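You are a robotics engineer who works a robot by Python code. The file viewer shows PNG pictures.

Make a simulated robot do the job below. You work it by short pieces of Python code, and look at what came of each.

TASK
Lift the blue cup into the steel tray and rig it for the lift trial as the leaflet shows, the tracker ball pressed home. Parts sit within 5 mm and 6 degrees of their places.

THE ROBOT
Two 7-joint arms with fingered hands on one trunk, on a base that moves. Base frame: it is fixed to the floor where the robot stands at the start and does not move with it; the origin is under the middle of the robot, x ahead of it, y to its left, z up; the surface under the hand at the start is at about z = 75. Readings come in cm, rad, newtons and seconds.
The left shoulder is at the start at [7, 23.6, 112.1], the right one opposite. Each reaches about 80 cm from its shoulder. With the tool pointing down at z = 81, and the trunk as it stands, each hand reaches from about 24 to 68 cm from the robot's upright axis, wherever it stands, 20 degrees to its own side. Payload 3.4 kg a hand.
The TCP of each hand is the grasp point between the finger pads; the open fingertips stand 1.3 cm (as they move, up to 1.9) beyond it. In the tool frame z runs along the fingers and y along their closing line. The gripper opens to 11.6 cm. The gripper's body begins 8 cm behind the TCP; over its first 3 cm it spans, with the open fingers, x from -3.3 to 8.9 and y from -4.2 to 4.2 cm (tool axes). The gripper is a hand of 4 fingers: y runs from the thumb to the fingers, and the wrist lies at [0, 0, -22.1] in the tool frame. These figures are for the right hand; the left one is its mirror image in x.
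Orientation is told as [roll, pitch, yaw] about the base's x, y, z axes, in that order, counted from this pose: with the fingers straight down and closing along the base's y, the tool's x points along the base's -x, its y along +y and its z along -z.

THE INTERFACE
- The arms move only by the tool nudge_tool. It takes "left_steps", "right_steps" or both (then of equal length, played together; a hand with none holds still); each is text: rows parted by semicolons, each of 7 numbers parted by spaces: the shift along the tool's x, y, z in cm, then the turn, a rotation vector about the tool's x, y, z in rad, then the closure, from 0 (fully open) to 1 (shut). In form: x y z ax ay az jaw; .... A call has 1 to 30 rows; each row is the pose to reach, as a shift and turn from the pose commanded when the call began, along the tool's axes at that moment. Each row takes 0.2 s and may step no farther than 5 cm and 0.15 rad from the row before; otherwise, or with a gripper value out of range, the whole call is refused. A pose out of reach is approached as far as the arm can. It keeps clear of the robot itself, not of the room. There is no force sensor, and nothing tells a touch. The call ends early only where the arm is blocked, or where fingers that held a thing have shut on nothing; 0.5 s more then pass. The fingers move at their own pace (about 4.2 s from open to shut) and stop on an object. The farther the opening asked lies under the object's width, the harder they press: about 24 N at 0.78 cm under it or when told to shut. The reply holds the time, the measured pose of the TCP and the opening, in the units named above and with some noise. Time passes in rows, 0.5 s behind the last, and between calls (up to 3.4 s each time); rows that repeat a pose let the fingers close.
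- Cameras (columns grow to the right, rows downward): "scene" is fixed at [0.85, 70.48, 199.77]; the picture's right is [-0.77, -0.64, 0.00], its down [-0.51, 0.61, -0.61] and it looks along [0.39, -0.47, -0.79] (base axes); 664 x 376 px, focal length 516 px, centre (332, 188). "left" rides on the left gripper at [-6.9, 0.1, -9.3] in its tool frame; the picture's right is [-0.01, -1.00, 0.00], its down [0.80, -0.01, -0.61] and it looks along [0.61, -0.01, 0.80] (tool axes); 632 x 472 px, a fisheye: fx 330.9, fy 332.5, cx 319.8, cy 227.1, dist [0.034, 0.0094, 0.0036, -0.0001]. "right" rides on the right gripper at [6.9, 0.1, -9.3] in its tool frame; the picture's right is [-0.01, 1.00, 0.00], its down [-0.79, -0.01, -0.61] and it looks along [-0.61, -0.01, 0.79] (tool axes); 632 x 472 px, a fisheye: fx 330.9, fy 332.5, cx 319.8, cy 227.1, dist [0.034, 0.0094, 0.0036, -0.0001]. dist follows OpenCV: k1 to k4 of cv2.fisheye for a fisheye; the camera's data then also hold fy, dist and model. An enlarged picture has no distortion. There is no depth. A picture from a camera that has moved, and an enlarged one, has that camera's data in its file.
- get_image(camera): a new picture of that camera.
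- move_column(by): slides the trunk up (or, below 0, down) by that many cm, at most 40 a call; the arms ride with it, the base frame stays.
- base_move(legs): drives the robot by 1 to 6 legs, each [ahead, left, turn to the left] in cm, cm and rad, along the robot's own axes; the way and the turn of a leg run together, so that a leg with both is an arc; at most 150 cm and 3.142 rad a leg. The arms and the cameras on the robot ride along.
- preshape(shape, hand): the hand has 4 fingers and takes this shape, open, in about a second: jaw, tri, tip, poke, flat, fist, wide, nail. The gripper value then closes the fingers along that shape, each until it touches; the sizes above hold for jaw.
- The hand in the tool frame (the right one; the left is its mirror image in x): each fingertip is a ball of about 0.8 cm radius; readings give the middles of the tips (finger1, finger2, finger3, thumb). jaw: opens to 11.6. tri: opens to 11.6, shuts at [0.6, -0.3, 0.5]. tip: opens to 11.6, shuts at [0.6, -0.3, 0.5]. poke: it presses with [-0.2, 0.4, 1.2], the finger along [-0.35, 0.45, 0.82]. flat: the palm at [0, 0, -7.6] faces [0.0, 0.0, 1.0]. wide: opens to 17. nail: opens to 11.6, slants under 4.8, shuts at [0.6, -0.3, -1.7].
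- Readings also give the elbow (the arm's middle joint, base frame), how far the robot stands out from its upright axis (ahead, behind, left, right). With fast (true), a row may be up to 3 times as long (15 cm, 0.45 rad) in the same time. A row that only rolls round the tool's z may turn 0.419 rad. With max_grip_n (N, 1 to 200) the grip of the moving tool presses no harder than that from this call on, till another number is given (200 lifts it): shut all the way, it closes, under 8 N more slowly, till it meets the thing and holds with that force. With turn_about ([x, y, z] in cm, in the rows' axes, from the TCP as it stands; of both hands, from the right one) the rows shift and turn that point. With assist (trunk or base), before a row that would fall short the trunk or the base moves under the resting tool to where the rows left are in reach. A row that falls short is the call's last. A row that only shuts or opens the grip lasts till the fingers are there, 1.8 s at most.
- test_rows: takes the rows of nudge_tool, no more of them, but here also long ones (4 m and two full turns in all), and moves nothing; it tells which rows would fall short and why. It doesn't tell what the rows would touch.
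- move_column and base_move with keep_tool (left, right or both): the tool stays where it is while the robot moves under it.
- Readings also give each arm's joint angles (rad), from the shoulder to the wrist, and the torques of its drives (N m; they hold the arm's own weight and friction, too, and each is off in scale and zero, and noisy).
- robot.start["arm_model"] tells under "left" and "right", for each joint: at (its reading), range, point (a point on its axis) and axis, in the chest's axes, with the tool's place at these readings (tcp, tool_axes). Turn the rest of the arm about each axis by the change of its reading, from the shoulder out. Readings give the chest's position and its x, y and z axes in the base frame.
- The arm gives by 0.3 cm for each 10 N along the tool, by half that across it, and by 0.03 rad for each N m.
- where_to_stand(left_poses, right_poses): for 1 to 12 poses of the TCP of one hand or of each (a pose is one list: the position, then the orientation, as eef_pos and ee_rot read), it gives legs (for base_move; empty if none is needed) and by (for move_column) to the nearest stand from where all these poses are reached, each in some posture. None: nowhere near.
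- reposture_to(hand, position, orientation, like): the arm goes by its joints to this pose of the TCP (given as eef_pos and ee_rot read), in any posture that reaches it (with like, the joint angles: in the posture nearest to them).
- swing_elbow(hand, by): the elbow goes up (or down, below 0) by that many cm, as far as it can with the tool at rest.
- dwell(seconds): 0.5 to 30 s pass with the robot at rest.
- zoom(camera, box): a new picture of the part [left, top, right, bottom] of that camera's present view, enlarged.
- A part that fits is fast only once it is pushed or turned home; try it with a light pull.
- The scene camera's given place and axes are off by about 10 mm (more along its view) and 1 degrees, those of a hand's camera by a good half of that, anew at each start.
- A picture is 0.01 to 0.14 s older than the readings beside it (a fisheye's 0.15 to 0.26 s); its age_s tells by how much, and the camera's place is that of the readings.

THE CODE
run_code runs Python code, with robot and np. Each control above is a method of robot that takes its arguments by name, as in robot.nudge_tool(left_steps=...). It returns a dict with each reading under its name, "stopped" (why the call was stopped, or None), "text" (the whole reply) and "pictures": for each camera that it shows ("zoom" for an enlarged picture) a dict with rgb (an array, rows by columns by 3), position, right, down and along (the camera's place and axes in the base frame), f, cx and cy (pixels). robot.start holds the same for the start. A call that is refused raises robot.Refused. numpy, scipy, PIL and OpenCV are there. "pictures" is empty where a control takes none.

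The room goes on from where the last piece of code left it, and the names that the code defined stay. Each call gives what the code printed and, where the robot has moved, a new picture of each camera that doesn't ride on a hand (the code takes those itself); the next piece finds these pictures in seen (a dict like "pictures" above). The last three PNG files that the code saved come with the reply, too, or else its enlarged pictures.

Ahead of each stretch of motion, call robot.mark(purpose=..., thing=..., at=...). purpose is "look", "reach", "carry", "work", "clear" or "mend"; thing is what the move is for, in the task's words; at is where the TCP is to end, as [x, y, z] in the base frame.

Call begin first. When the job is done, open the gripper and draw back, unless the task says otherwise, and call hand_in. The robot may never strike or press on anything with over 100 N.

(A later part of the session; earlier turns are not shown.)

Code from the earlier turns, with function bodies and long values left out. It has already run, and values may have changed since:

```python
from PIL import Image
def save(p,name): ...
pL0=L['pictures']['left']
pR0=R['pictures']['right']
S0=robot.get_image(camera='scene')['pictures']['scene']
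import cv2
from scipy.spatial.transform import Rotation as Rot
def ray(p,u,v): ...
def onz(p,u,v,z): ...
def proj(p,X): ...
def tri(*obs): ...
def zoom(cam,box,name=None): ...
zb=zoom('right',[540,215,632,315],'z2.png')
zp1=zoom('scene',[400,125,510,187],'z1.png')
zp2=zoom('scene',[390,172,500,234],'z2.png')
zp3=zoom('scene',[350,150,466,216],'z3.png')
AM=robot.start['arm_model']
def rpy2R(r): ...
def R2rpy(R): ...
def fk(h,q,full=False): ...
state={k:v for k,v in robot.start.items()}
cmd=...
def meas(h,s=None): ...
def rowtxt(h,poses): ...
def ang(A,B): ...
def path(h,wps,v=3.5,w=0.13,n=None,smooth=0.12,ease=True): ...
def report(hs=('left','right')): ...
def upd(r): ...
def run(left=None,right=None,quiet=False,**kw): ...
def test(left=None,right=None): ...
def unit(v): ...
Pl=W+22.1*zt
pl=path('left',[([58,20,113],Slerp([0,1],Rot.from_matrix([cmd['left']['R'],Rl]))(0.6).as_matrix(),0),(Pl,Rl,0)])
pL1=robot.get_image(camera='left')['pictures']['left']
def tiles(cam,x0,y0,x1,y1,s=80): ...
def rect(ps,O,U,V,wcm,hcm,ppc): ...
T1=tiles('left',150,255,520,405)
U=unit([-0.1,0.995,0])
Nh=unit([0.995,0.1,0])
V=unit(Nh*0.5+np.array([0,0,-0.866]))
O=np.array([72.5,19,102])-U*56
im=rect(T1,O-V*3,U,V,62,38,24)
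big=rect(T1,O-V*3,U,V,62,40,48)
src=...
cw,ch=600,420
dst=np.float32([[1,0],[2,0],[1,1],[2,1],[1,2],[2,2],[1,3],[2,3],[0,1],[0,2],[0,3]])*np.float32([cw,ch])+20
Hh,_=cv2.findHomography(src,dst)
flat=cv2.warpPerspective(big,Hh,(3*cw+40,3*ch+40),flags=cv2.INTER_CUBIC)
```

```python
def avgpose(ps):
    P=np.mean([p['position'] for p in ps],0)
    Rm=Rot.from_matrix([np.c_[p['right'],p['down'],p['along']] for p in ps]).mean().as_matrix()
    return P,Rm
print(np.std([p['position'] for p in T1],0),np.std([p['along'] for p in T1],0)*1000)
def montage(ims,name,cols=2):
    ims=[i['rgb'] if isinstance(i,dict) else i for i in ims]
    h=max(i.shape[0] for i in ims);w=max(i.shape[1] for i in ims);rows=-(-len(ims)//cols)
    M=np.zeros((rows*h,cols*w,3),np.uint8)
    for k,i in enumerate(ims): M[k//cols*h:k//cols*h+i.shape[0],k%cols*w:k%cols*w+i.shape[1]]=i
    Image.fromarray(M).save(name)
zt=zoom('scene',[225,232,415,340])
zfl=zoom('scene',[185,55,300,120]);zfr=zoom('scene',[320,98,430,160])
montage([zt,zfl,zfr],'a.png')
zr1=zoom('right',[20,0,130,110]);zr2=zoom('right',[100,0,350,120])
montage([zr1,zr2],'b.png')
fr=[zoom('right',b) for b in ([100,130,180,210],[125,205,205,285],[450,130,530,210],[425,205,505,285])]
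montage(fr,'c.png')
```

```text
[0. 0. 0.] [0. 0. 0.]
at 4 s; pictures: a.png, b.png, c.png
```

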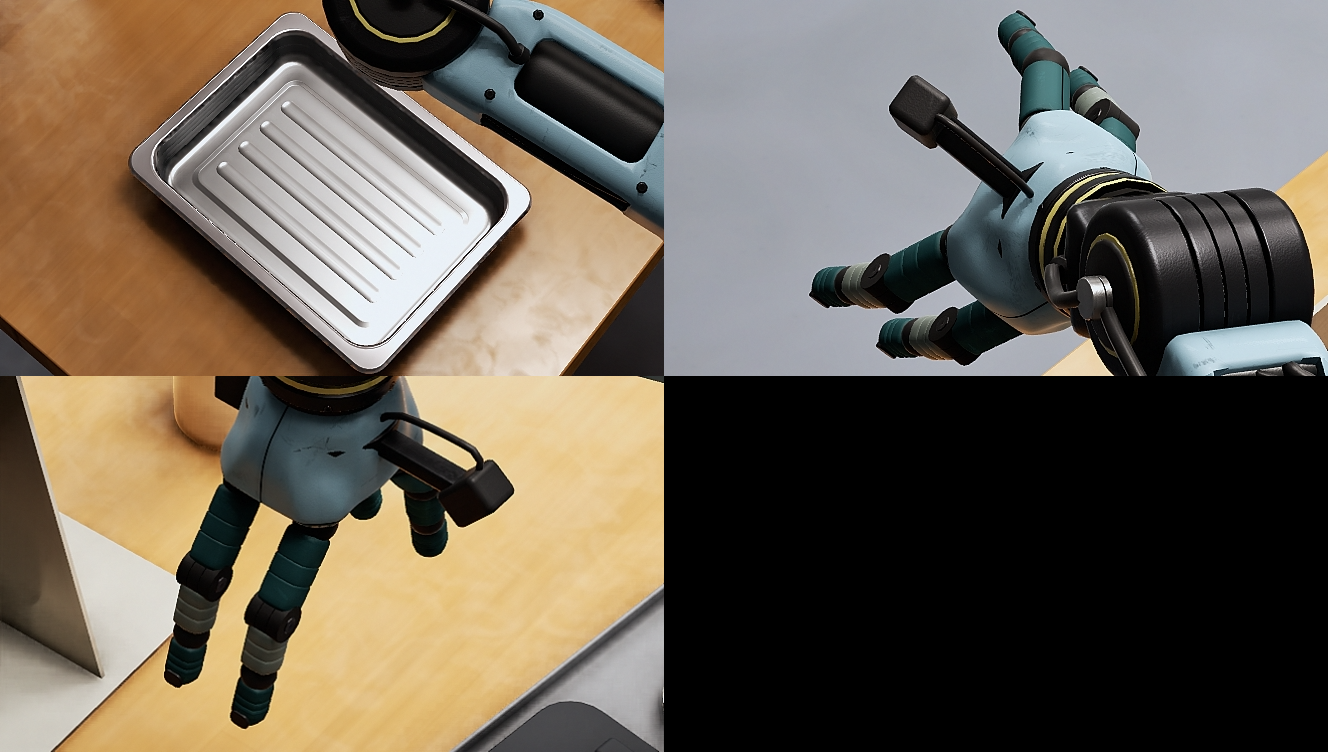

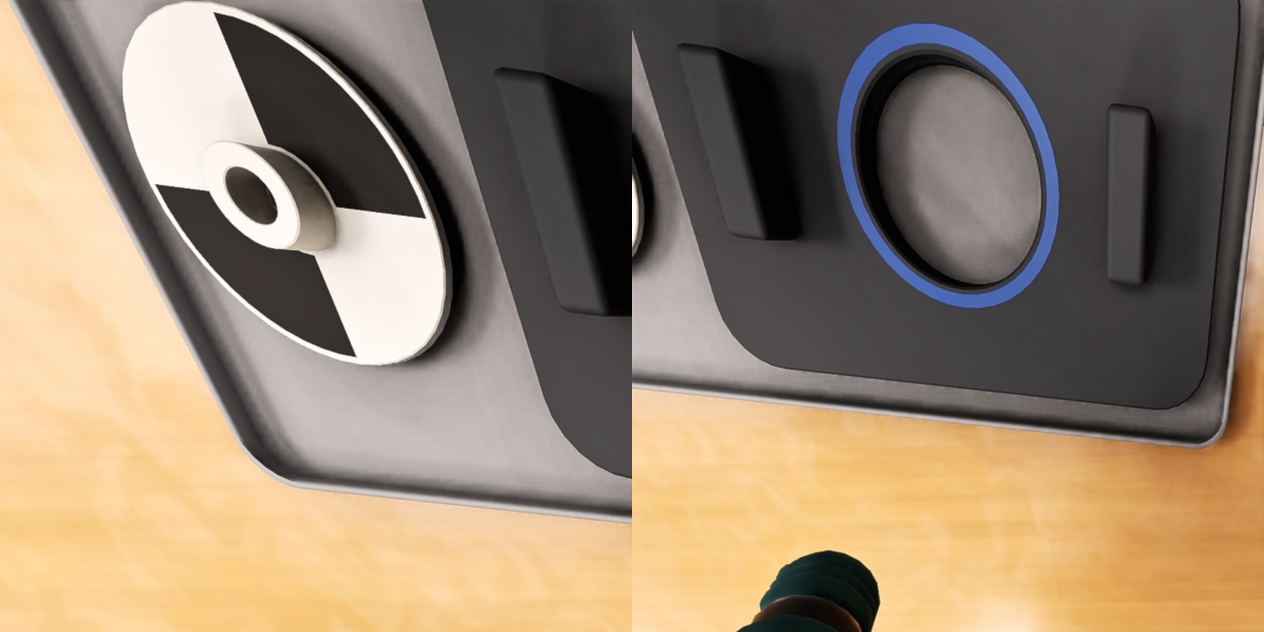

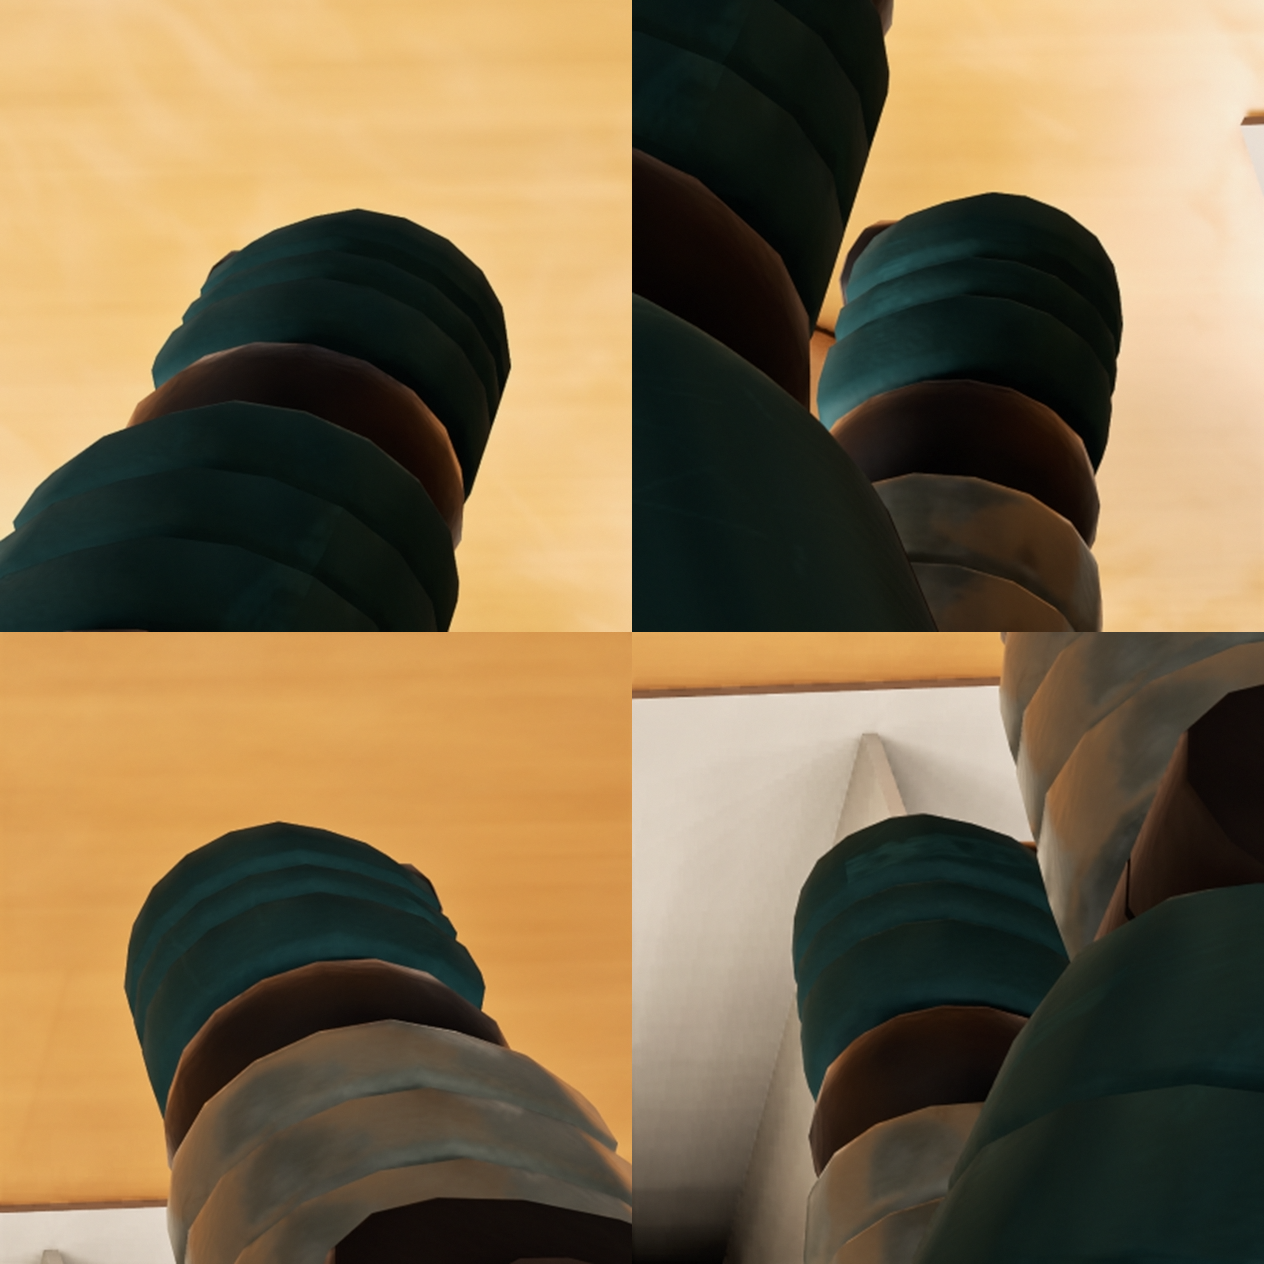

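```python
zs1=zoom('scene',[215,135,335,225]);zs2=zoom('scene',[270,60,420,155]);zt2=zoom('scene',[225,235,415,343])
montage([zs1,zs2,zt2],'a.png')
zr3=zoom('right',[190,190,280,280]);zr4=zoom('right',[210,340,290,420]);zr5=zoom('right',[545,360,625,440]);zr6=zoom('right',[470,0,632,150])
montage([zr3,zr4,zr5,zr6],'b.png')
fl=[zoom('left',b) for b in ([85,120,165,200],[115,210,195,290],[500,120,580,200],[470,210,550,290])]
montage(fl,'c.png')
print(zr3['position'],zr1['position'],pR0['position'],state['right_eef_pos'],state['right_ee_rot'])
for h,p in (('right',zr3),('left',fl[0])):
    P,R=meas(h);print(R.T@(p['position']-P));print(np.round(R.T@np.c_[p['right'],p['down'],p['along']],4).tolist())
for h,p in (('right',pR0),('left',pL0)):
    P,R=meas(h,robot.start);print(R.T@(p['position']-P));print(np.round(R.T@np.c_[p['right'],p['down'],p['along']],4).tolist())
```

```text
[ 47.53  -8.24 108.5 ] [ 47.53  -8.24 108.5 ] [ 47.63  -8.28 108.56] [54.44, -8.44, 99.33] [0.0, 0.001, -0.002]
[ 6.92  0.19 -9.16]
[[-0.0066, -0.7958, -0.6054], [1.0, -0.004, -0.0057], [0.0021, -0.6054, 0.7958]]
[-6.87  0.02 -9.2 ]
[[-0.0114, 0.7949, 0.6066], [-0.9999, -0.0093, -0.0066], [0.0003, -0.6065, 0.795]]
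[ 6.99  0.06 -9.19]
[[-0.007, -0.7957, -0.6057], [1.0, -0.0048, -0.0052], [0.0013, -0.6057, 0.7957]]
[-6.97  0.1  -9.31]
[[-0.0106, 0.7951, 0.6063], [-1.0, -0.0082, -0.0067], [-0.0003, -0.6063, 0.7952]]
at 4 s; pictures: a.png, b.png, c.png
```

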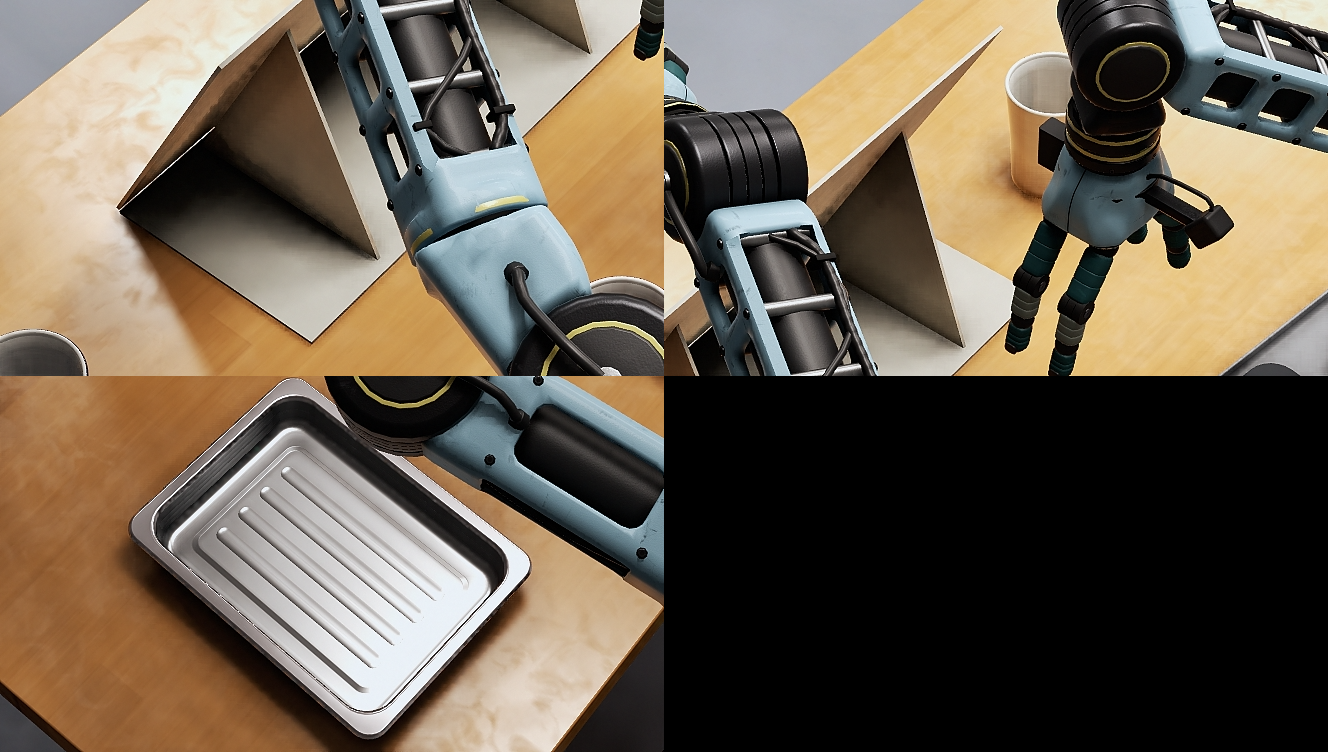

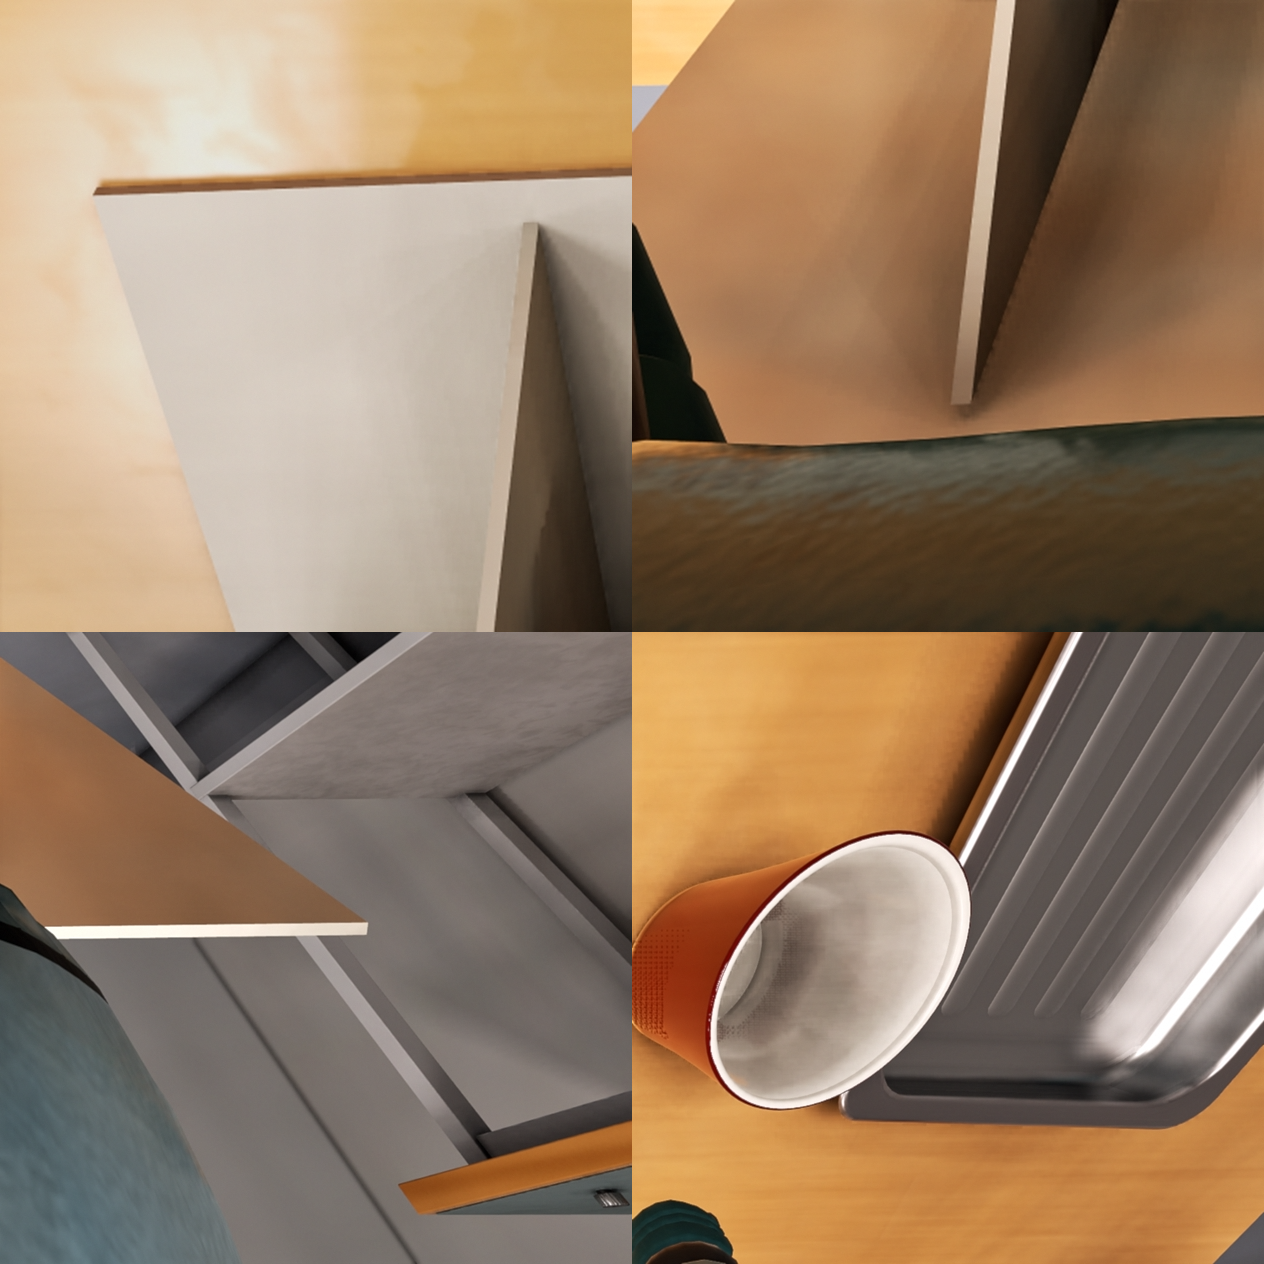

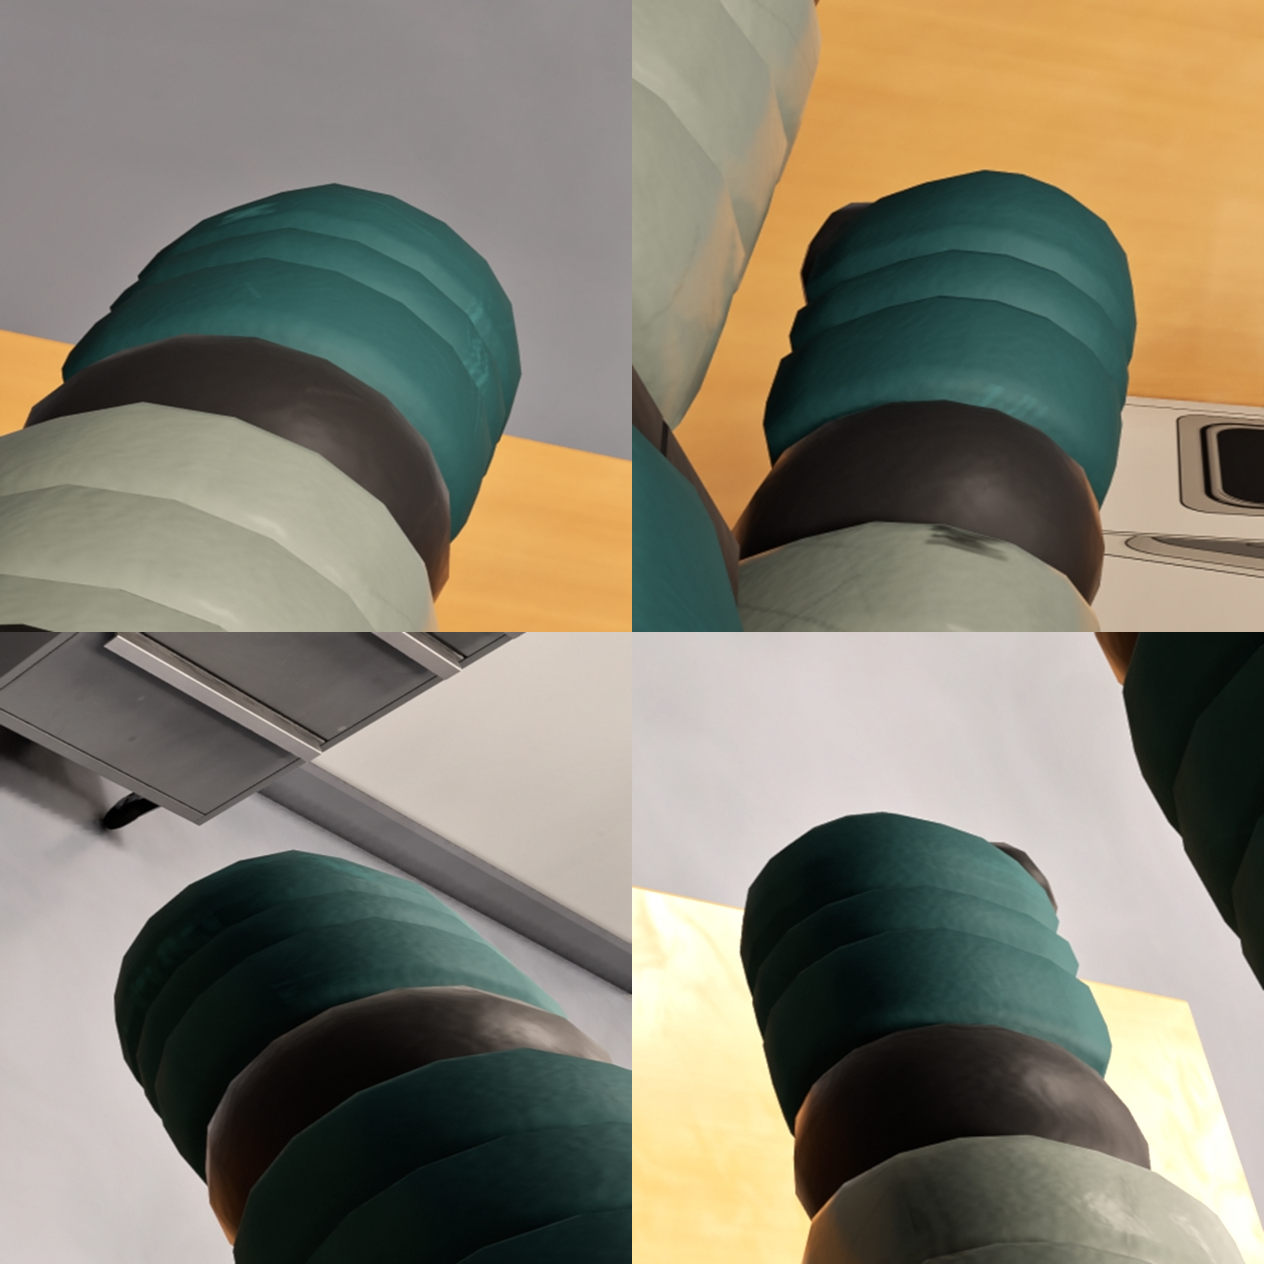

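```python
from scipy.optimize import least_squares
CAL={'scene':np.zeros(6),'left':np.zeros(6),'right':np.zeros(6)}
VN={}
def vkey(cam,p): return (cam,)+tuple(np.round(p['position'],2))
def fixp(p,cam,cal=None,vn=None):
    d=(cal or CAL)[cam];Rc=np.c_[p['right'],p['down'],p['along']]
    u_,_,v_=np.linalg.svd(Rc);Rc=u_@v_
    q=dict(p);q['position']=np.array(p['position'])+Rc@d[:3];Rn=Rc@Rot.from_rotvec(d[3:]).as_matrix()
    n=(VN if vn is None else vn).get(vkey(cam,p))
    if n is not None: q['position']=q['position']+n[:3];Rn=Rot.from_rotvec(n[3:]).as_matrix()@Rn
    q['right'],q['down'],q['along']=Rn.T;return q
CT={'right':(np.array([6.92,0.1,-9.26]),np.array([[-0.0068,-0.7958,-0.6055],[1.0,-0.0044,-0.0054],[0.0017,-0.6055,0.7958]])),
    'left':(np.array([-6.92,0.08,-9.27]),np.array([[-0.011,0.795,0.6065],[-0.9999,-0.0087,-0.0067],[0,-0.6064,0.7951]]))}
def intool(p,cam):
    q=dict(p);q['position']=CT[cam][0];q['right'],q['down'],q['along']=CT[cam][1].T;return q
OBS=[];KNOWN=[];SAMEZ=[];VERT=[]
def ob(name,*l):
    for t in l: OBS.append((name,)+tuple(t)+((1.5,) if len(t)==4 else ()))
ob('gRb',('right',zr3,531,224,3),('scene',zs2,299,346),('scene',zs1,590,52))
ob('gRt',('right',zr4,330,404,4),('scene',zs2,241,134,2.5))
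ob('gLb',('right',fr[3],240,102,3),('scene',zs1,377,258))
ob('btl',('right',zr5,367,296,4),('scene',zs1,219,68,2))
ob('hub',('right',zr1,251,195,2),('scene',zp1,261.5,143.5))
for n,a_,b_ in (('dA',(213,12),(319,205)),('dB',(426,218),(211,203)),('dC',(356,357),(201,122)),('dD',(156,185),(306,123))):
    ob(n,('right',zr1,*a_,2),('scene',zp1,*b_))
ob('tabA',('scene',S0,114.5,228.3,0.8),('right',zb,228,563,3),('left',pL1,1,149,1.5))
ob('tabB',('scene',S0,391.5,9,0.8),('left',fl[3],554,369,3))
ob('w1',('scene',zp2,253,254),('left',pL0,589,146,1))
ob('ball',('scene',zp2,343,233),('left',pL0,600,157,1))
SAMEZ+= [('tabA','tabB',0,0.02),('gRb','gLb',0,0.02),('gRb','tabA',0.3,0.1),('dA','dC',0,.02),('dB','dD',0,.02)]
tips={'right':[(1.9,-6.6),(-1.9,-6.6),(1.9,6.6),(-1.9,6.6)],'left':[(-1.9,6.6),(1.9,6.6),(-1.9,-6.6),(1.9,-6.6)]}
TIPOBS=[]
for h,ps,uv in (('right',fr,[(352,350),(353,325),(285,333),(296,310)]),('left',fl,[(325,355),(340,322),(312,388),(270,328)])):
    for p,t,c in zip(ps,tips[h],uv): TIPOBS.append((h,intool(p,h),np.array([t[0],t[1],0.5]),c))
for h,p,uv in (('right',zfr,[(428,165),(365,127),(249,335),(181,294)]),('left',zfl,[(165,287),(233,339),(353,32),(419,83)])):
    P,R=meas(h)
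    if h=='right': P=np.array([54.52,-8.38,99.32])
    for t,c in zip(tips[h],uv): KNOWN.append(('scene',p,P+R@np.array([t[0],t[1],0.5]),c,3.))
PT={}
def BA(verbose=True):
    names=sorted({o[0] for o in OBS});views=sorted({vkey(o[1],o[2]) for o in OBS if o[1]!='scene'})
    X0=[PT[n] if n in PT else tri(*[(fixp(o[2],o[1]),o[3],o[4]) for o in OBS if o[0]==n])[0] for n in names]
    x0=np.r_[CAL['scene'],CAL['left'],CAL['right'],np.zeros(3),np.zeros(6*len(views)),np.ravel(X0)]
    def un(x):
        cal={'scene':x[:6],'left':x[6:12],'right':x[12:18]};vn={v:x[21+6*i:27+6*i] for i,v in enumerate(views)}
        return cal,x[18:21],vn,dict(zip(names,x[21+6*len(views):].reshape(-1,3)))
    def res(x):
        cal,to,vn,pt=un(x);r=[];cache={}
        def F(p,c):
            if id(p) not in cache: cache[id(p)]=fixp(p,c,cal,vn)
            return cache[id(p)]
        for n,c,p,u,v,s in OBS: r+=list((proj(F(p,c),pt[n])[0]-[u,v])/s)
        for c,p,X,uv,s in KNOWN: r+=list((proj(F(p,c),X)[0]-uv)/s)
        for c,p,X,uv in TIPOBS: r+=list((proj(F(p,c),X+[to[0]*(1 if c=='right' else -1),to[1]*np.sign(X[1]),to[2]])[0]-uv)/7)
        for c,k in (('scene',1),('left',.6),('right',.6)): r+=list(cal[c]/(k*np.array([.7,.7,1.2,.012,.012,.012])))
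        r+=list(to/[0.03,0.1,0.15])
        for v in views: r+=list(vn[v]/[.05,.05,.05,.0006,.0006,.0006])
        for a,b,d,s in SAMEZ: r.append((pt[a][2]-pt[b][2]-d)/s)
        for a,b,s in VERT: r+=list((pt[a][:2]-pt[b][:2])/s)
        return np.array(r)
    sol=least_squares(res,x0,x_scale='jac',loss='soft_l1',f_scale=2);cal,to,vn,pt=un(sol.x)
    CAL.update(cal);VN.update(vn);PT.update(pt)
    sd=np.sqrt(np.diag(np.linalg.inv(sol.jac.T@sol.jac)));sc,_,_,sp=un(sd)
    if verbose:
        for c in cal: print(c,cal[c][:3],np.degrees(cal[c][3:]),'+-',sc[c][:3],np.degrees(sc[c][3:]))
        print('tipoff',to,'cost',sol.cost)
        r=res(sol.x)
        for n in names: print(n,pt[n],'+-',sp[n],[round(float(np.hypot(*r[2*i:2*i+2])),1) for i,o in enumerate(OBS) if o[0]==n])
        k=2*len(OBS);print(r[k:k+2*len(KNOWN)+2*len(TIPOBS)])
BA()
```

```text
scene [-0.84  0.22 -1.28] [-0.11 -0.04  0.03] +- [0.52 0.45 0.33] [0.19 0.21 0.12]
left [-0.54 -0.04  1.59] [-0.73 -0.09  0.22] +- [0.04 0.1  0.11] [0.3  0.13 0.15]
right [ 0.15  0.29 -0.87] [-0.02  0.12 -0.12] +- [0.06 0.1  0.12] [0.23 0.2  0.12]
tipoff [-0.    0.13 -0.07] cost 20.671510343726794
ball [ 30.82 -15.81  77.24] +- [0.14 0.34 0.43] [0.0, 0.0]
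btl [ 73.74  18.43 101.64] +- [0.14 0.12 0.16] [0.2, 0.2]
dA [ 40.3  -34.63  76.44] +- [0.13 0.26 0.33] [0.2, 0.3]
dB [ 44.7  -31.06  76.48] +- [0.13 0.25 0.34] [0.1, 0.2]
dC [ 48.27 -35.56  76.44] +- [0.15 0.27 0.33] [0.1, 0.1]
dD [ 43.89 -39.04  76.48] +- [0.14 0.3  0.34] [0.3, 0.4]
gLb [71.02  9.88 75.56] +- [0.16 0.12 0.22] [0.4, 0.8]
gRb [ 72.03 -15.31  75.56] +- [0.18 0.14 0.22] [0.3, 0.4, 0.2]
gRt [ 77.5  -14.95  96.08] +- [0.33 0.14 0.22] [0.3, 1.4]
hub [ 44.3  -34.74  78.24] +- [0.13 0.3  0.36] [0.2, 0.3]
tabA [101.79  49.59  75.27] +- [0.3  0.27 0.24] [1.3, 1.2, 0.4]
tabB [104.34 -89.96  75.27] +- [0.53 0.68 0.24] [0.7, 0.3]
w1 [ 33.   -10.79  78.96] +- [0.13 0.32 0.41] [0.3, 0.8]
[ 0.49  0.07 -0.88 -0.05  0.24 -0.74  0.18 -1.04  0.28 -0.43  0.29 -0.33 -0.66  0.19 -1.26  2.05  0.49 -0.64 -0.84 -0.8  -0.46  0.35  0.67  0.89
  0.7  -0.47 -0.43  1.21 -0.9  -1.6   0.35  0.77]
at 4 s; pictures: none, as the robot has not moved
```

```python
def ortho(p,cam,cx,cy,z,half=13,ppc=25,grid=True,gamma=1.0):
    # picture up = +x, picture left = +y
    ps=[fixp(q,cam) for q in (p if isinstance(p,list) else [p])]
    im=rect(ps,[cx+half,cy+half,z],[0,-1,0],[-1,0,0],2*half,2*half,ppc)
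    im=(255*(im/255.)**gamma).astype(np.uint8).copy()
    if grid:
        st=1 if half<8 else 2
        for x in range(int(np.ceil(cx-half)),int(cx+half)+1):
            if x%st: continue
            v=int(round((cx+half-x)*ppc));cv2.putText(im,str(x),(2,v+4),0,0.4,(0,255,0),1)
            for y in range(int(np.ceil(cy-half)),int(cy+half)+1):
                if y%st: continue
                u=int(round((cy+half-y)*ppc));cv2.circle(im,(u,v),1,(0,255,0),-1);cv2.putText(im,str(y),(u-10,10),0,0.4,(0,255,0),1)
    return im
def bluering(p):
    im=p['rgb'].astype(int);m=((im[...,2]-im[...,0]>45)&(im[...,2]-im[...,1]>35)).astype(np.uint8)
    c=max(cv2.findContours(m,cv2.RETR_EXTERNAL,cv2.CHAIN_APPROX_NONE)[0],key=len)[:,0];return c[::8].astype(float)
def circfit(sets,x0,fixz=None,fixr=None):
    rs=[ray(fixp(p,c),u,v) for c,p,uv in sets for u,v in uv];O=np.array([r[0] for r in rs]);D=np.array([r[1] for r in rs])
    def res(x):
        X=O+D*((x[2]-O[:,2])/D[:,2])[:,None];r=np.hypot(X[:,0]-x[0],X[:,1]-x[1])-x[3]
        return np.r_[r,[] if fixz is None else [(x[2]-fixz)*100],[] if fixr is None else [(x[3]-fixr)*100]]
    s=least_squares(res,x0);return s.x,np.std(s.fun)
print(circfit([('scene',zp3,bluering(zp3)),('right',zr2,bluering(zr2))],[45,-19,77,4]))
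F=fixp
print('handle L near',tri((F(zr2,'right'),498,105),(F(zp3,'scene'),288,249)),'far',tri((F(zr2,'right'),495,284),(F(zp3,'scene'),221,195)))
print('handle R near',tri((F(zr2,'right'),66,45),(F(zp3,'scene'),469,101)),'far',tri((F(zr2,'right'),114,236),(F(zp3,'scene'),400,52)))
montage([ortho(zp3,'scene',45,-19,77.5,gamma=.6),ortho(zr2,'right',45,-19,77.5,gamma=.6),ortho(zp3,'scene',45,-19,80.3,gamma=.6),ortho(zr2,'right',45,-19,80.3,gamma=.6)],'a.png')
montage([ortho(zt2,'scene',43,27,79,15,22),ortho(pL0,'left',43,27,79,15,22),ortho(zr6,'right',43,27,79,15,22),ortho(zt2,'scene',43,27,75.5,15,22)],'b.png')
```

```text
(array([ 45.36, -17.9 ,  77.22,   4.23]), np.float64(0.014387918179729347))
handle L near (array([ 43.7 , -10.36,  79.92]), [0.13, 0.13]) far (array([ 48.61, -10.96,  79.78]), [0.06, 0.06])
handle R near (array([ 42.11, -24.5 ,  79.97]), [0.02, 0.02]) far (array([ 47.09, -25.49,  79.36]), [0.03, 0.03])
at 4 s; pictures: a.png, b.png
```

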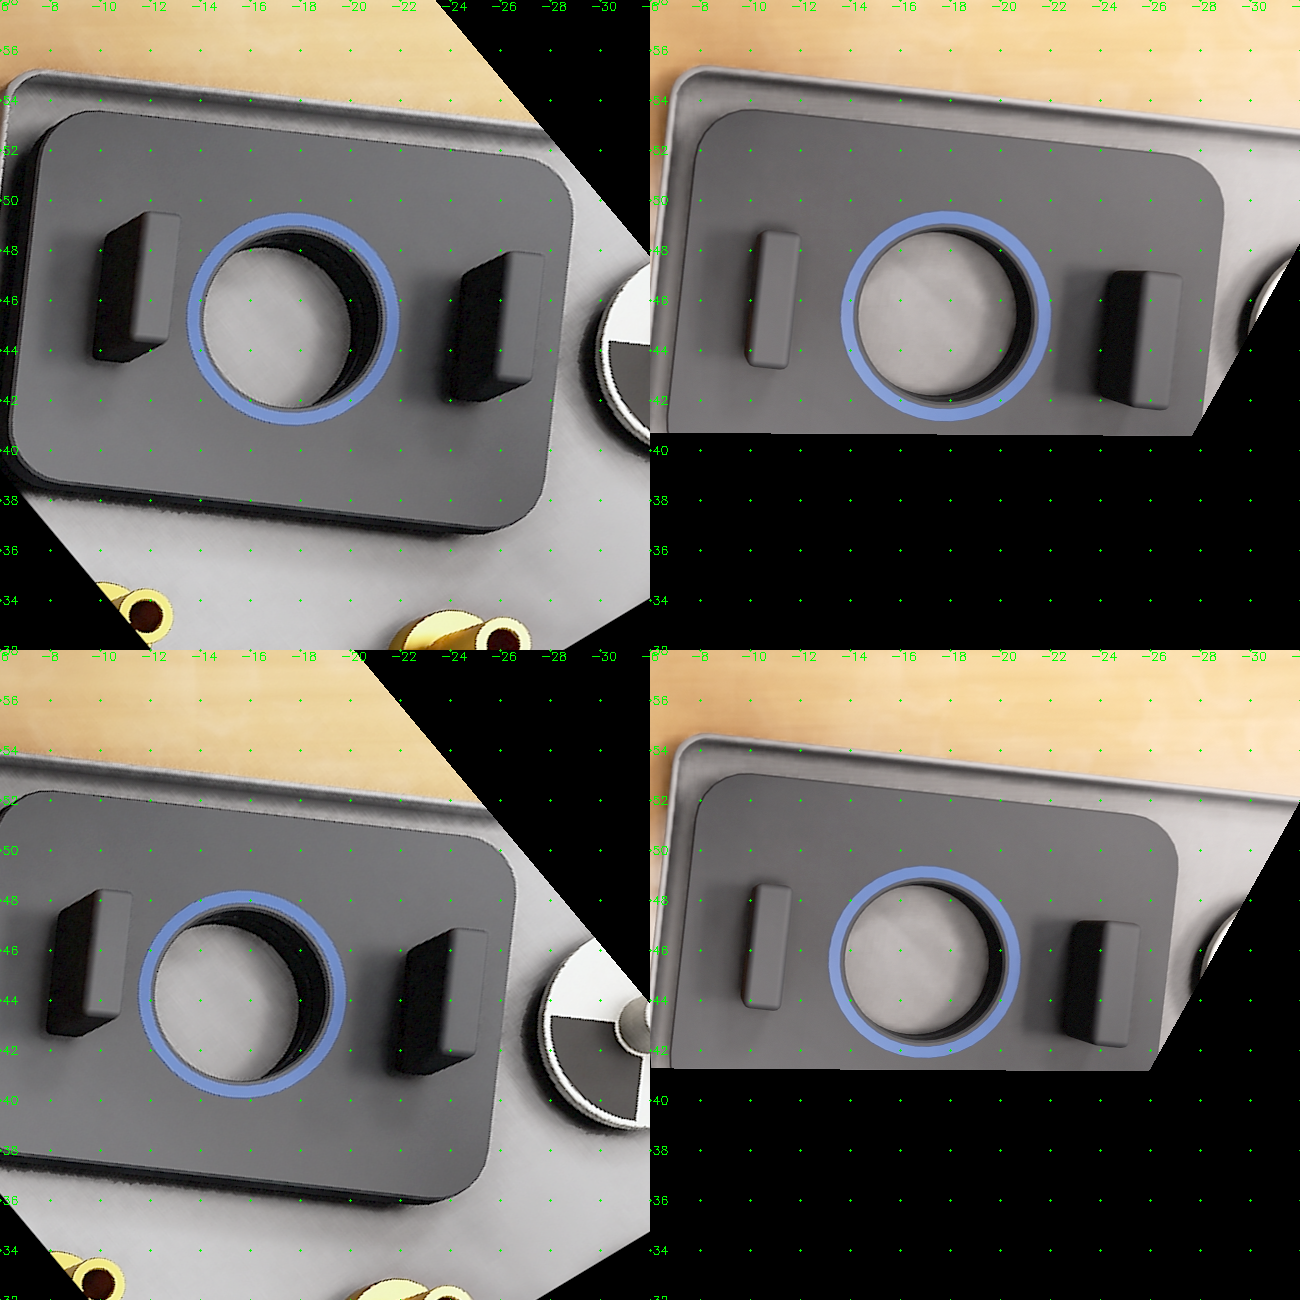

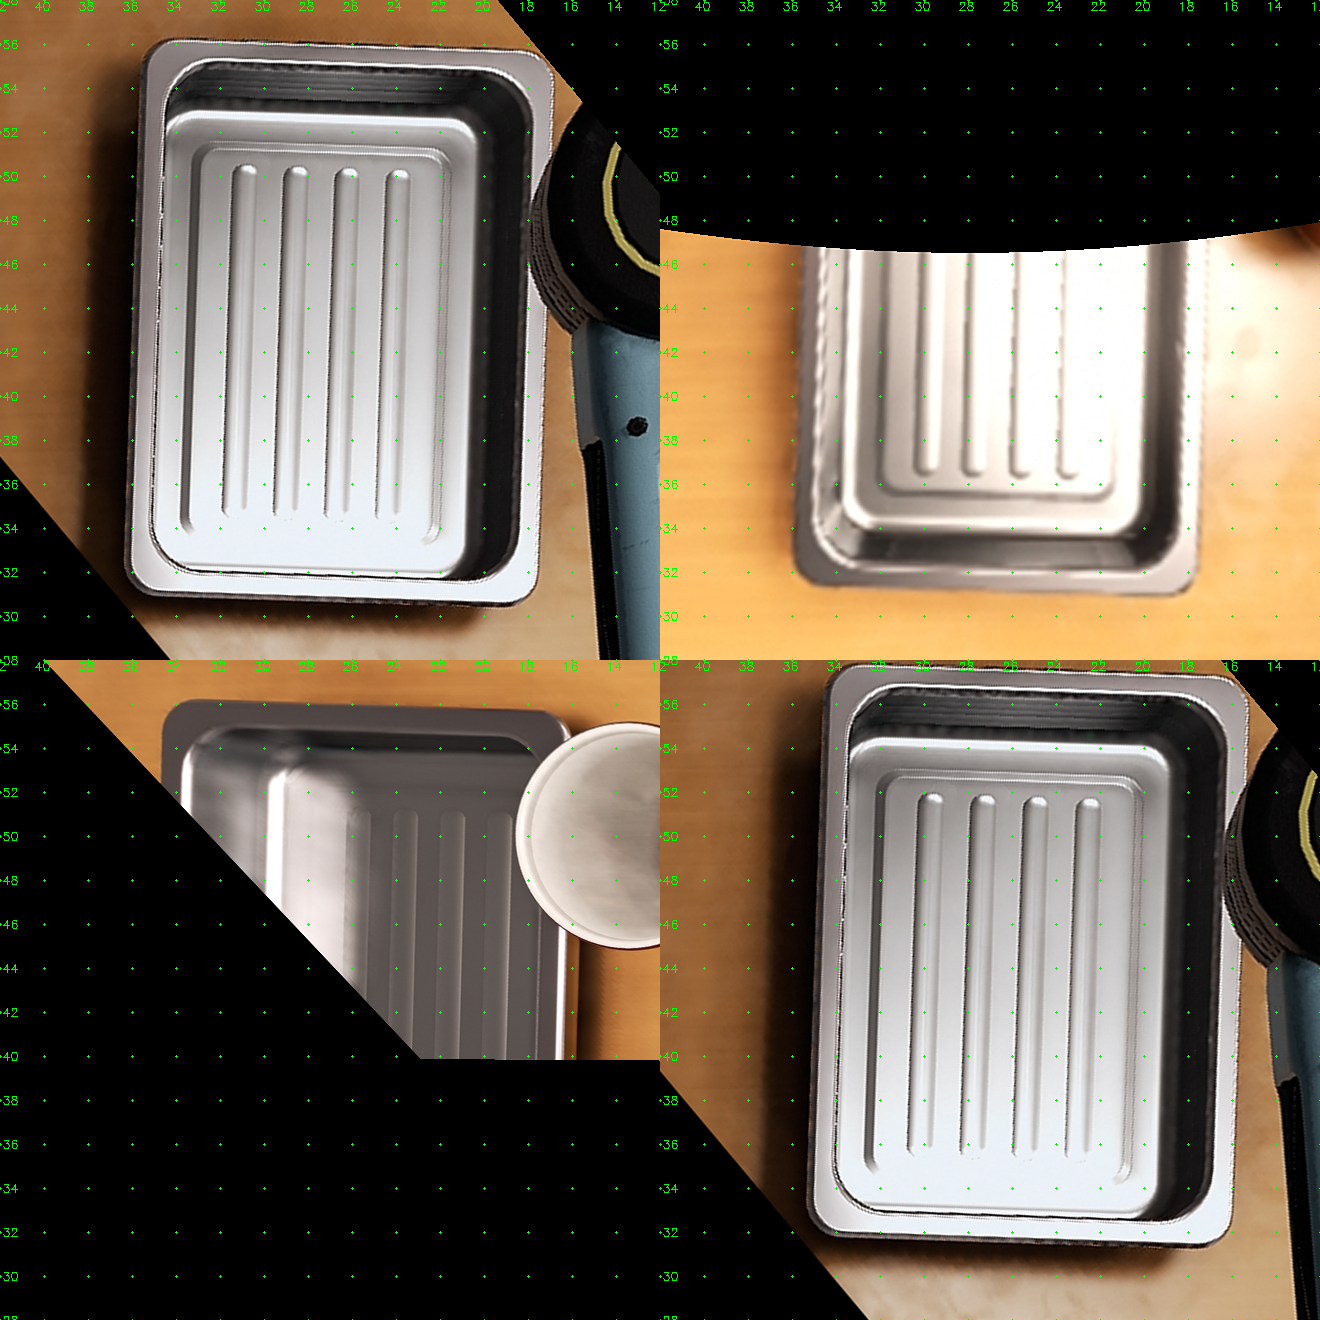

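```python
zb1=zoom('scene',[370,250,600,376]);zleg=zoom('scene',[90,215,300,340])
montage([(255*(zb1['rgb']/255)**.6).astype(np.uint8),zleg],'a.png')
Image.fromarray(ortho(zb1,'scene',0,0,25,40,10,gamma=.6,grid=False)).save('b.png')
print('far leg foot',onz(F(S0,'scene'),191,331,0))
def ik(h,P,R,q0,wq=0.002):
    rg=np.array(AM[h]['range']);q0=np.clip(q0,rg[:,0]+1e-3,rg[:,1]-1e-3)
    def res(q):
        p,T=fk(h,q);return np.r_[(p-P)/10,Rot.from_matrix(R.T@T).as_rotvec(),wq*(q-q0)]
    s=least_squares(res,q0,bounds=(rg[:,0],rg[:,1]),max_nfev=60);return s.x,np.linalg.norm(s.fun[:6])*10
def tochest(P,R,st):
    Rz=Rot.from_euler('z',st[2]).as_matrix();return Rz.T@(np.array(P)-[st[0]+.3,st[1],st[3]]),Rz.T@R
def Y(a,pitch=0,roll=0): return rpy2R([np.radians(roll),np.radians(pitch),np.radians(a)])
qr=np.array(state['right_joint angles']);ql=np.array(state['left_joint angles'])
for st in ([0,11,0,112],[6,11,0,120],[8,8,0,122],[5,12,0.15,120]):
    print(st)
    for n,P,yw in (('plate',[45.4,-17.9,78],-6),('tray',[43.3,26.6,78],88),('top',[43.3,26.6,100],60),('top',[43.3,26.6,90],60),('ball',[30.8,-15.8,78],0),('mast',[31,-35,87],0)):
        q,e=ik('right',*tochest(P,Y(yw),st),qr);print('  ',n,q,round(e,2))
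r=robot.where_to_stand(left_poses=[[76,35.5,83,0,-0.6,0],[43.3,26.6,84,0,-0.6,-0.8]],right_poses=[[45.4,-17.9,78,0,0,-0.1],[43.3,26.6,78,0,0,1.54],[43.3,26.6,100,0,0,1],[30.8,-15.8,78,0,0,0],[33,-10.8,78,0,0,0],[31,-35,87,0,0,0],[44.3,-34.7,78,0,0,0]])
print(r['text'])
```

```text
far leg foot [96.74 46.36 -0.  ]
[0, 11, 0, 112]
   plate [ 0.87  1.03 -1.08  1.79  1.22 -1.52 -0.78] 0.0
   tray [ 1.18 -0.35 -1.45  0.86  1.13 -1.52 -1.91] 0.0
   top [ 1.6  -0.38 -1.2   0.9   1.36 -1.87 -1.37] 0.0
   top [ 1.44 -0.31 -1.4   0.99  1.36 -1.68 -1.34] 0.0
   ball [ 0.9   1.41 -1.36  2.38  1.17 -1.35 -0.56] 0.0
   mast [ 1.33  1.89 -1.47  2.14  1.56 -1.42 -1.32] 0.0
[6, 11, 0, 120]
   plate [ 0.75  1.13 -1.25  1.9   1.11 -1.27 -0.68] 0.0
   tray [ 1.   -0.3  -1.58  0.99  1.02 -1.42 -1.76] 0.0
   top [ 1.49 -0.25 -1.42  1.28  1.45 -1.71 -1.1 ] 0.0
   top [ 1.2  -0.25 -1.45  1.24  1.16 -1.65 -1.16] 0.0
   ball [ 0.72  1.41 -1.56  2.38  0.83 -1.14 -0.43] 0.0
   mast [ 1.18  2.02 -1.68  2.23  1.41 -1.1  -1.33] 0.0
[8, 8, 0, 122]
   plate [ 0.7   1.08 -1.29  1.94  1.01 -1.26 -0.58] 0.0
   tray [ 0.91 -0.4  -1.57  0.88  0.93 -1.36 -1.77] 0.33
   top [ 1.37 -0.37 -1.38  1.2   1.3  -1.74 -1.09] 0.0
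   top [ 1.13 -0.36 -1.46  1.13  1.08 -1.63 -1.16] 0.0
   ball [ 0.63  1.3  -1.58  2.38  0.69 -1.18 -0.3 ] 0.0
   mast [ 1.09  2.02 -1.72  2.33  1.3  -1.01 -1.2 ] 0.0
[5, 12, 0.15, 120]
   plate [ 0.8   1.38 -1.4   1.97  1.19 -1.1  -0.64] 0.0
   tray [ 1.01 -0.05 -1.55  1.23  1.02 -1.44 -1.65] 0.0
   top [ 1.34 -0.03 -1.28  1.49  1.31 -1.84 -1.02] 0.0
   top [ 1.14 -0.02 -1.36  1.45  1.11 -1.71 -1.08] 0.0
   ball [ 0.76  1.62 -1.71  2.43  0.79 -0.98 -0.37] 0.0
   mast [ 1.17  2.25 -1.76  2.21  1.46 -1.02 -1.45] 0.0
legs: [[15.0, 15.0, 0.0]]
by: 10.0
at 4 s; pictures: scene, a.png, b.png
```

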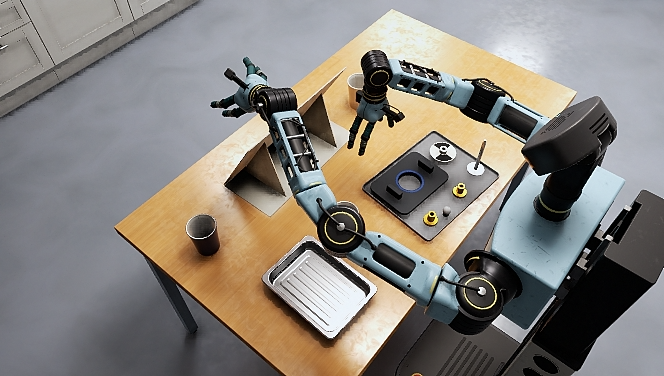

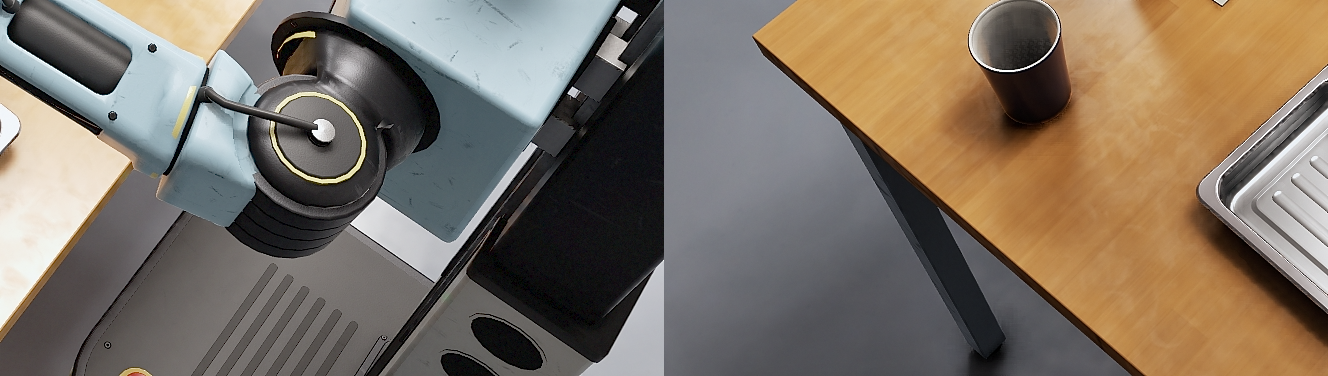

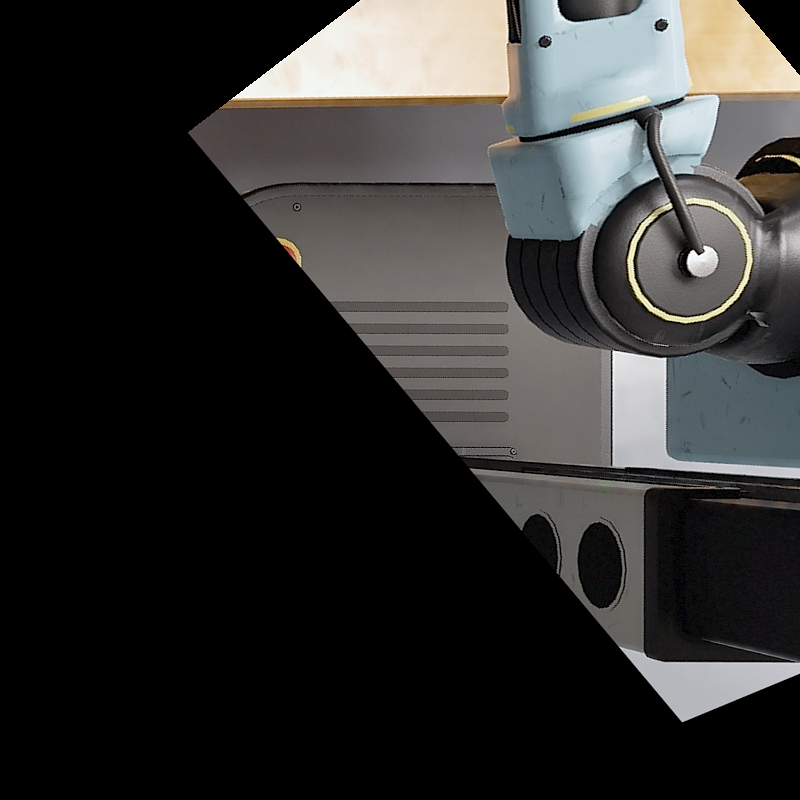

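```python
def sync(hs=('left','right')):
    for h in hs:
        p,R=meas(h);cmd[h]['p']=p;cmd[h]['R']=R
def mark(purpose,thing,at): robot.mark(purpose=purpose,thing=thing,at=[round(float(x),2) for x in at])
mark('reach','nest plate',[62.5,3.6,99.3])
r=upd(robot.base_move(legs=[[8,12,0]]));sync();report()
r=upd(robot.preshape(shape='wide',hand='right'));print(r['text'])
pL2=robot.get_image(camera='left')['pictures']['left'];pR2=robot.get_image(camera='right')['pictures']['right']
montage([pL2,pR2],'a.png')
def zat(cam,X,w,name=None):
    base=S0 if cam=='scene' else robot.get_image(camera=cam)['pictures'][cam]
    u,v=proj(fixp(base,cam),X)[0];H,Wd=base['rgb'].shape[:2];h=w*376/664 if cam=='scene' else w
    u=np.clip(u,w/2,Wd-w/2);v=np.clip(v,h/2,H-h/2)
    return zoom(cam,[u-w/2,v-h/2,u+w/2,v+h/2],name)
zat('scene',meas('right')[0]+[0,0,4],140,'b.png');
```

```text
t 6.1 stopped None base [7.96, 12.36, 0.003] chest [8.31, 11.98, 111.86]
left pos [ 88.21  25.38 115.89] rot [-0.801, -0.903, 0.682] err [0. 0. 0.] angerr 0.000 w 11.59
   q [1.684, 0.295, -1.227, 0.794, 1.072, -0.822, 2.407] tq [16.14, -0.06, 4.58, 0.81, -0.1, 0.81, -0.05] elbow [42.16, 40.8, 115.71]
right pos [62.51  3.59 99.35] rot [0.0, 0.001, -0.002] err [0. 0. 0.] angerr 0.000 w 11.58
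   q [1.421, 0.243, -0.995, 1.234, 1.223, -2.018, -0.703] tq [12.71, -0.2, 4.66, 1.67, 0.0, 0.11, 0.01] elbow [42.08, -15.83, 109.42]
time_s: 7.0
left_eef_pos: [88.35, 25.45, 115.78]
left_ee_rot: [-0.801, -0.903, 0.682]
left_grip_width: 11.59
left_shape: jaw
left_fingertips: [[-1.91, 6.57, 0.43], [1.97, 6.67, 0.48], [1.88, -6.62, 0.49], [-1.85, -6.53, 0.47]]
left_joint angles: [1.682, 0.293, -1.227, 0.792, 1.072, -0.82, 2.407]
left_joint torques: [16.13, 0.2, 4.47, 1.24, -0.12, 0.71, 0.02]
left_elbow: [42.16, 40.8, 115.71]
right_eef_pos: [62.56, 3.62, 99.32]
right_ee_rot: [0.0, 0.001, -0.002]
right_grip_width: 16.65
right_shape: wide
right_fingertips: [[1.94, 9.3, -1.29], [-1.81, 9.25, -1.19], [-1.89, -9.32, -1.25], [1.9, -9.34, -1.17]]
right_joint angles: [1.421, 0.243, -0.995, 1.232, 1.222, -2.018, -0.705]
right_joint torques: [13.02, -0.21, 4.6, 2.07, 0.01, 0.02, 0.03]
right_elbow: [42.08, -15.83, 109.42]
trunk travel left (down, up): [-62.6, 31.4]
robot x, y, heading: [7.97, 12.36, 0.003]
stands out: [82.9, 26.3, 36.2, 35.5]
chest position: [8.36, 12.03, 111.86]
chest axes: [[1.0, -0.0001, -0.0039], [0.0001, 1.0, -0.0002], [0.0039, 0.0002, 1.0]]
at 7 s; pictures: scene, a.png, b.png
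```

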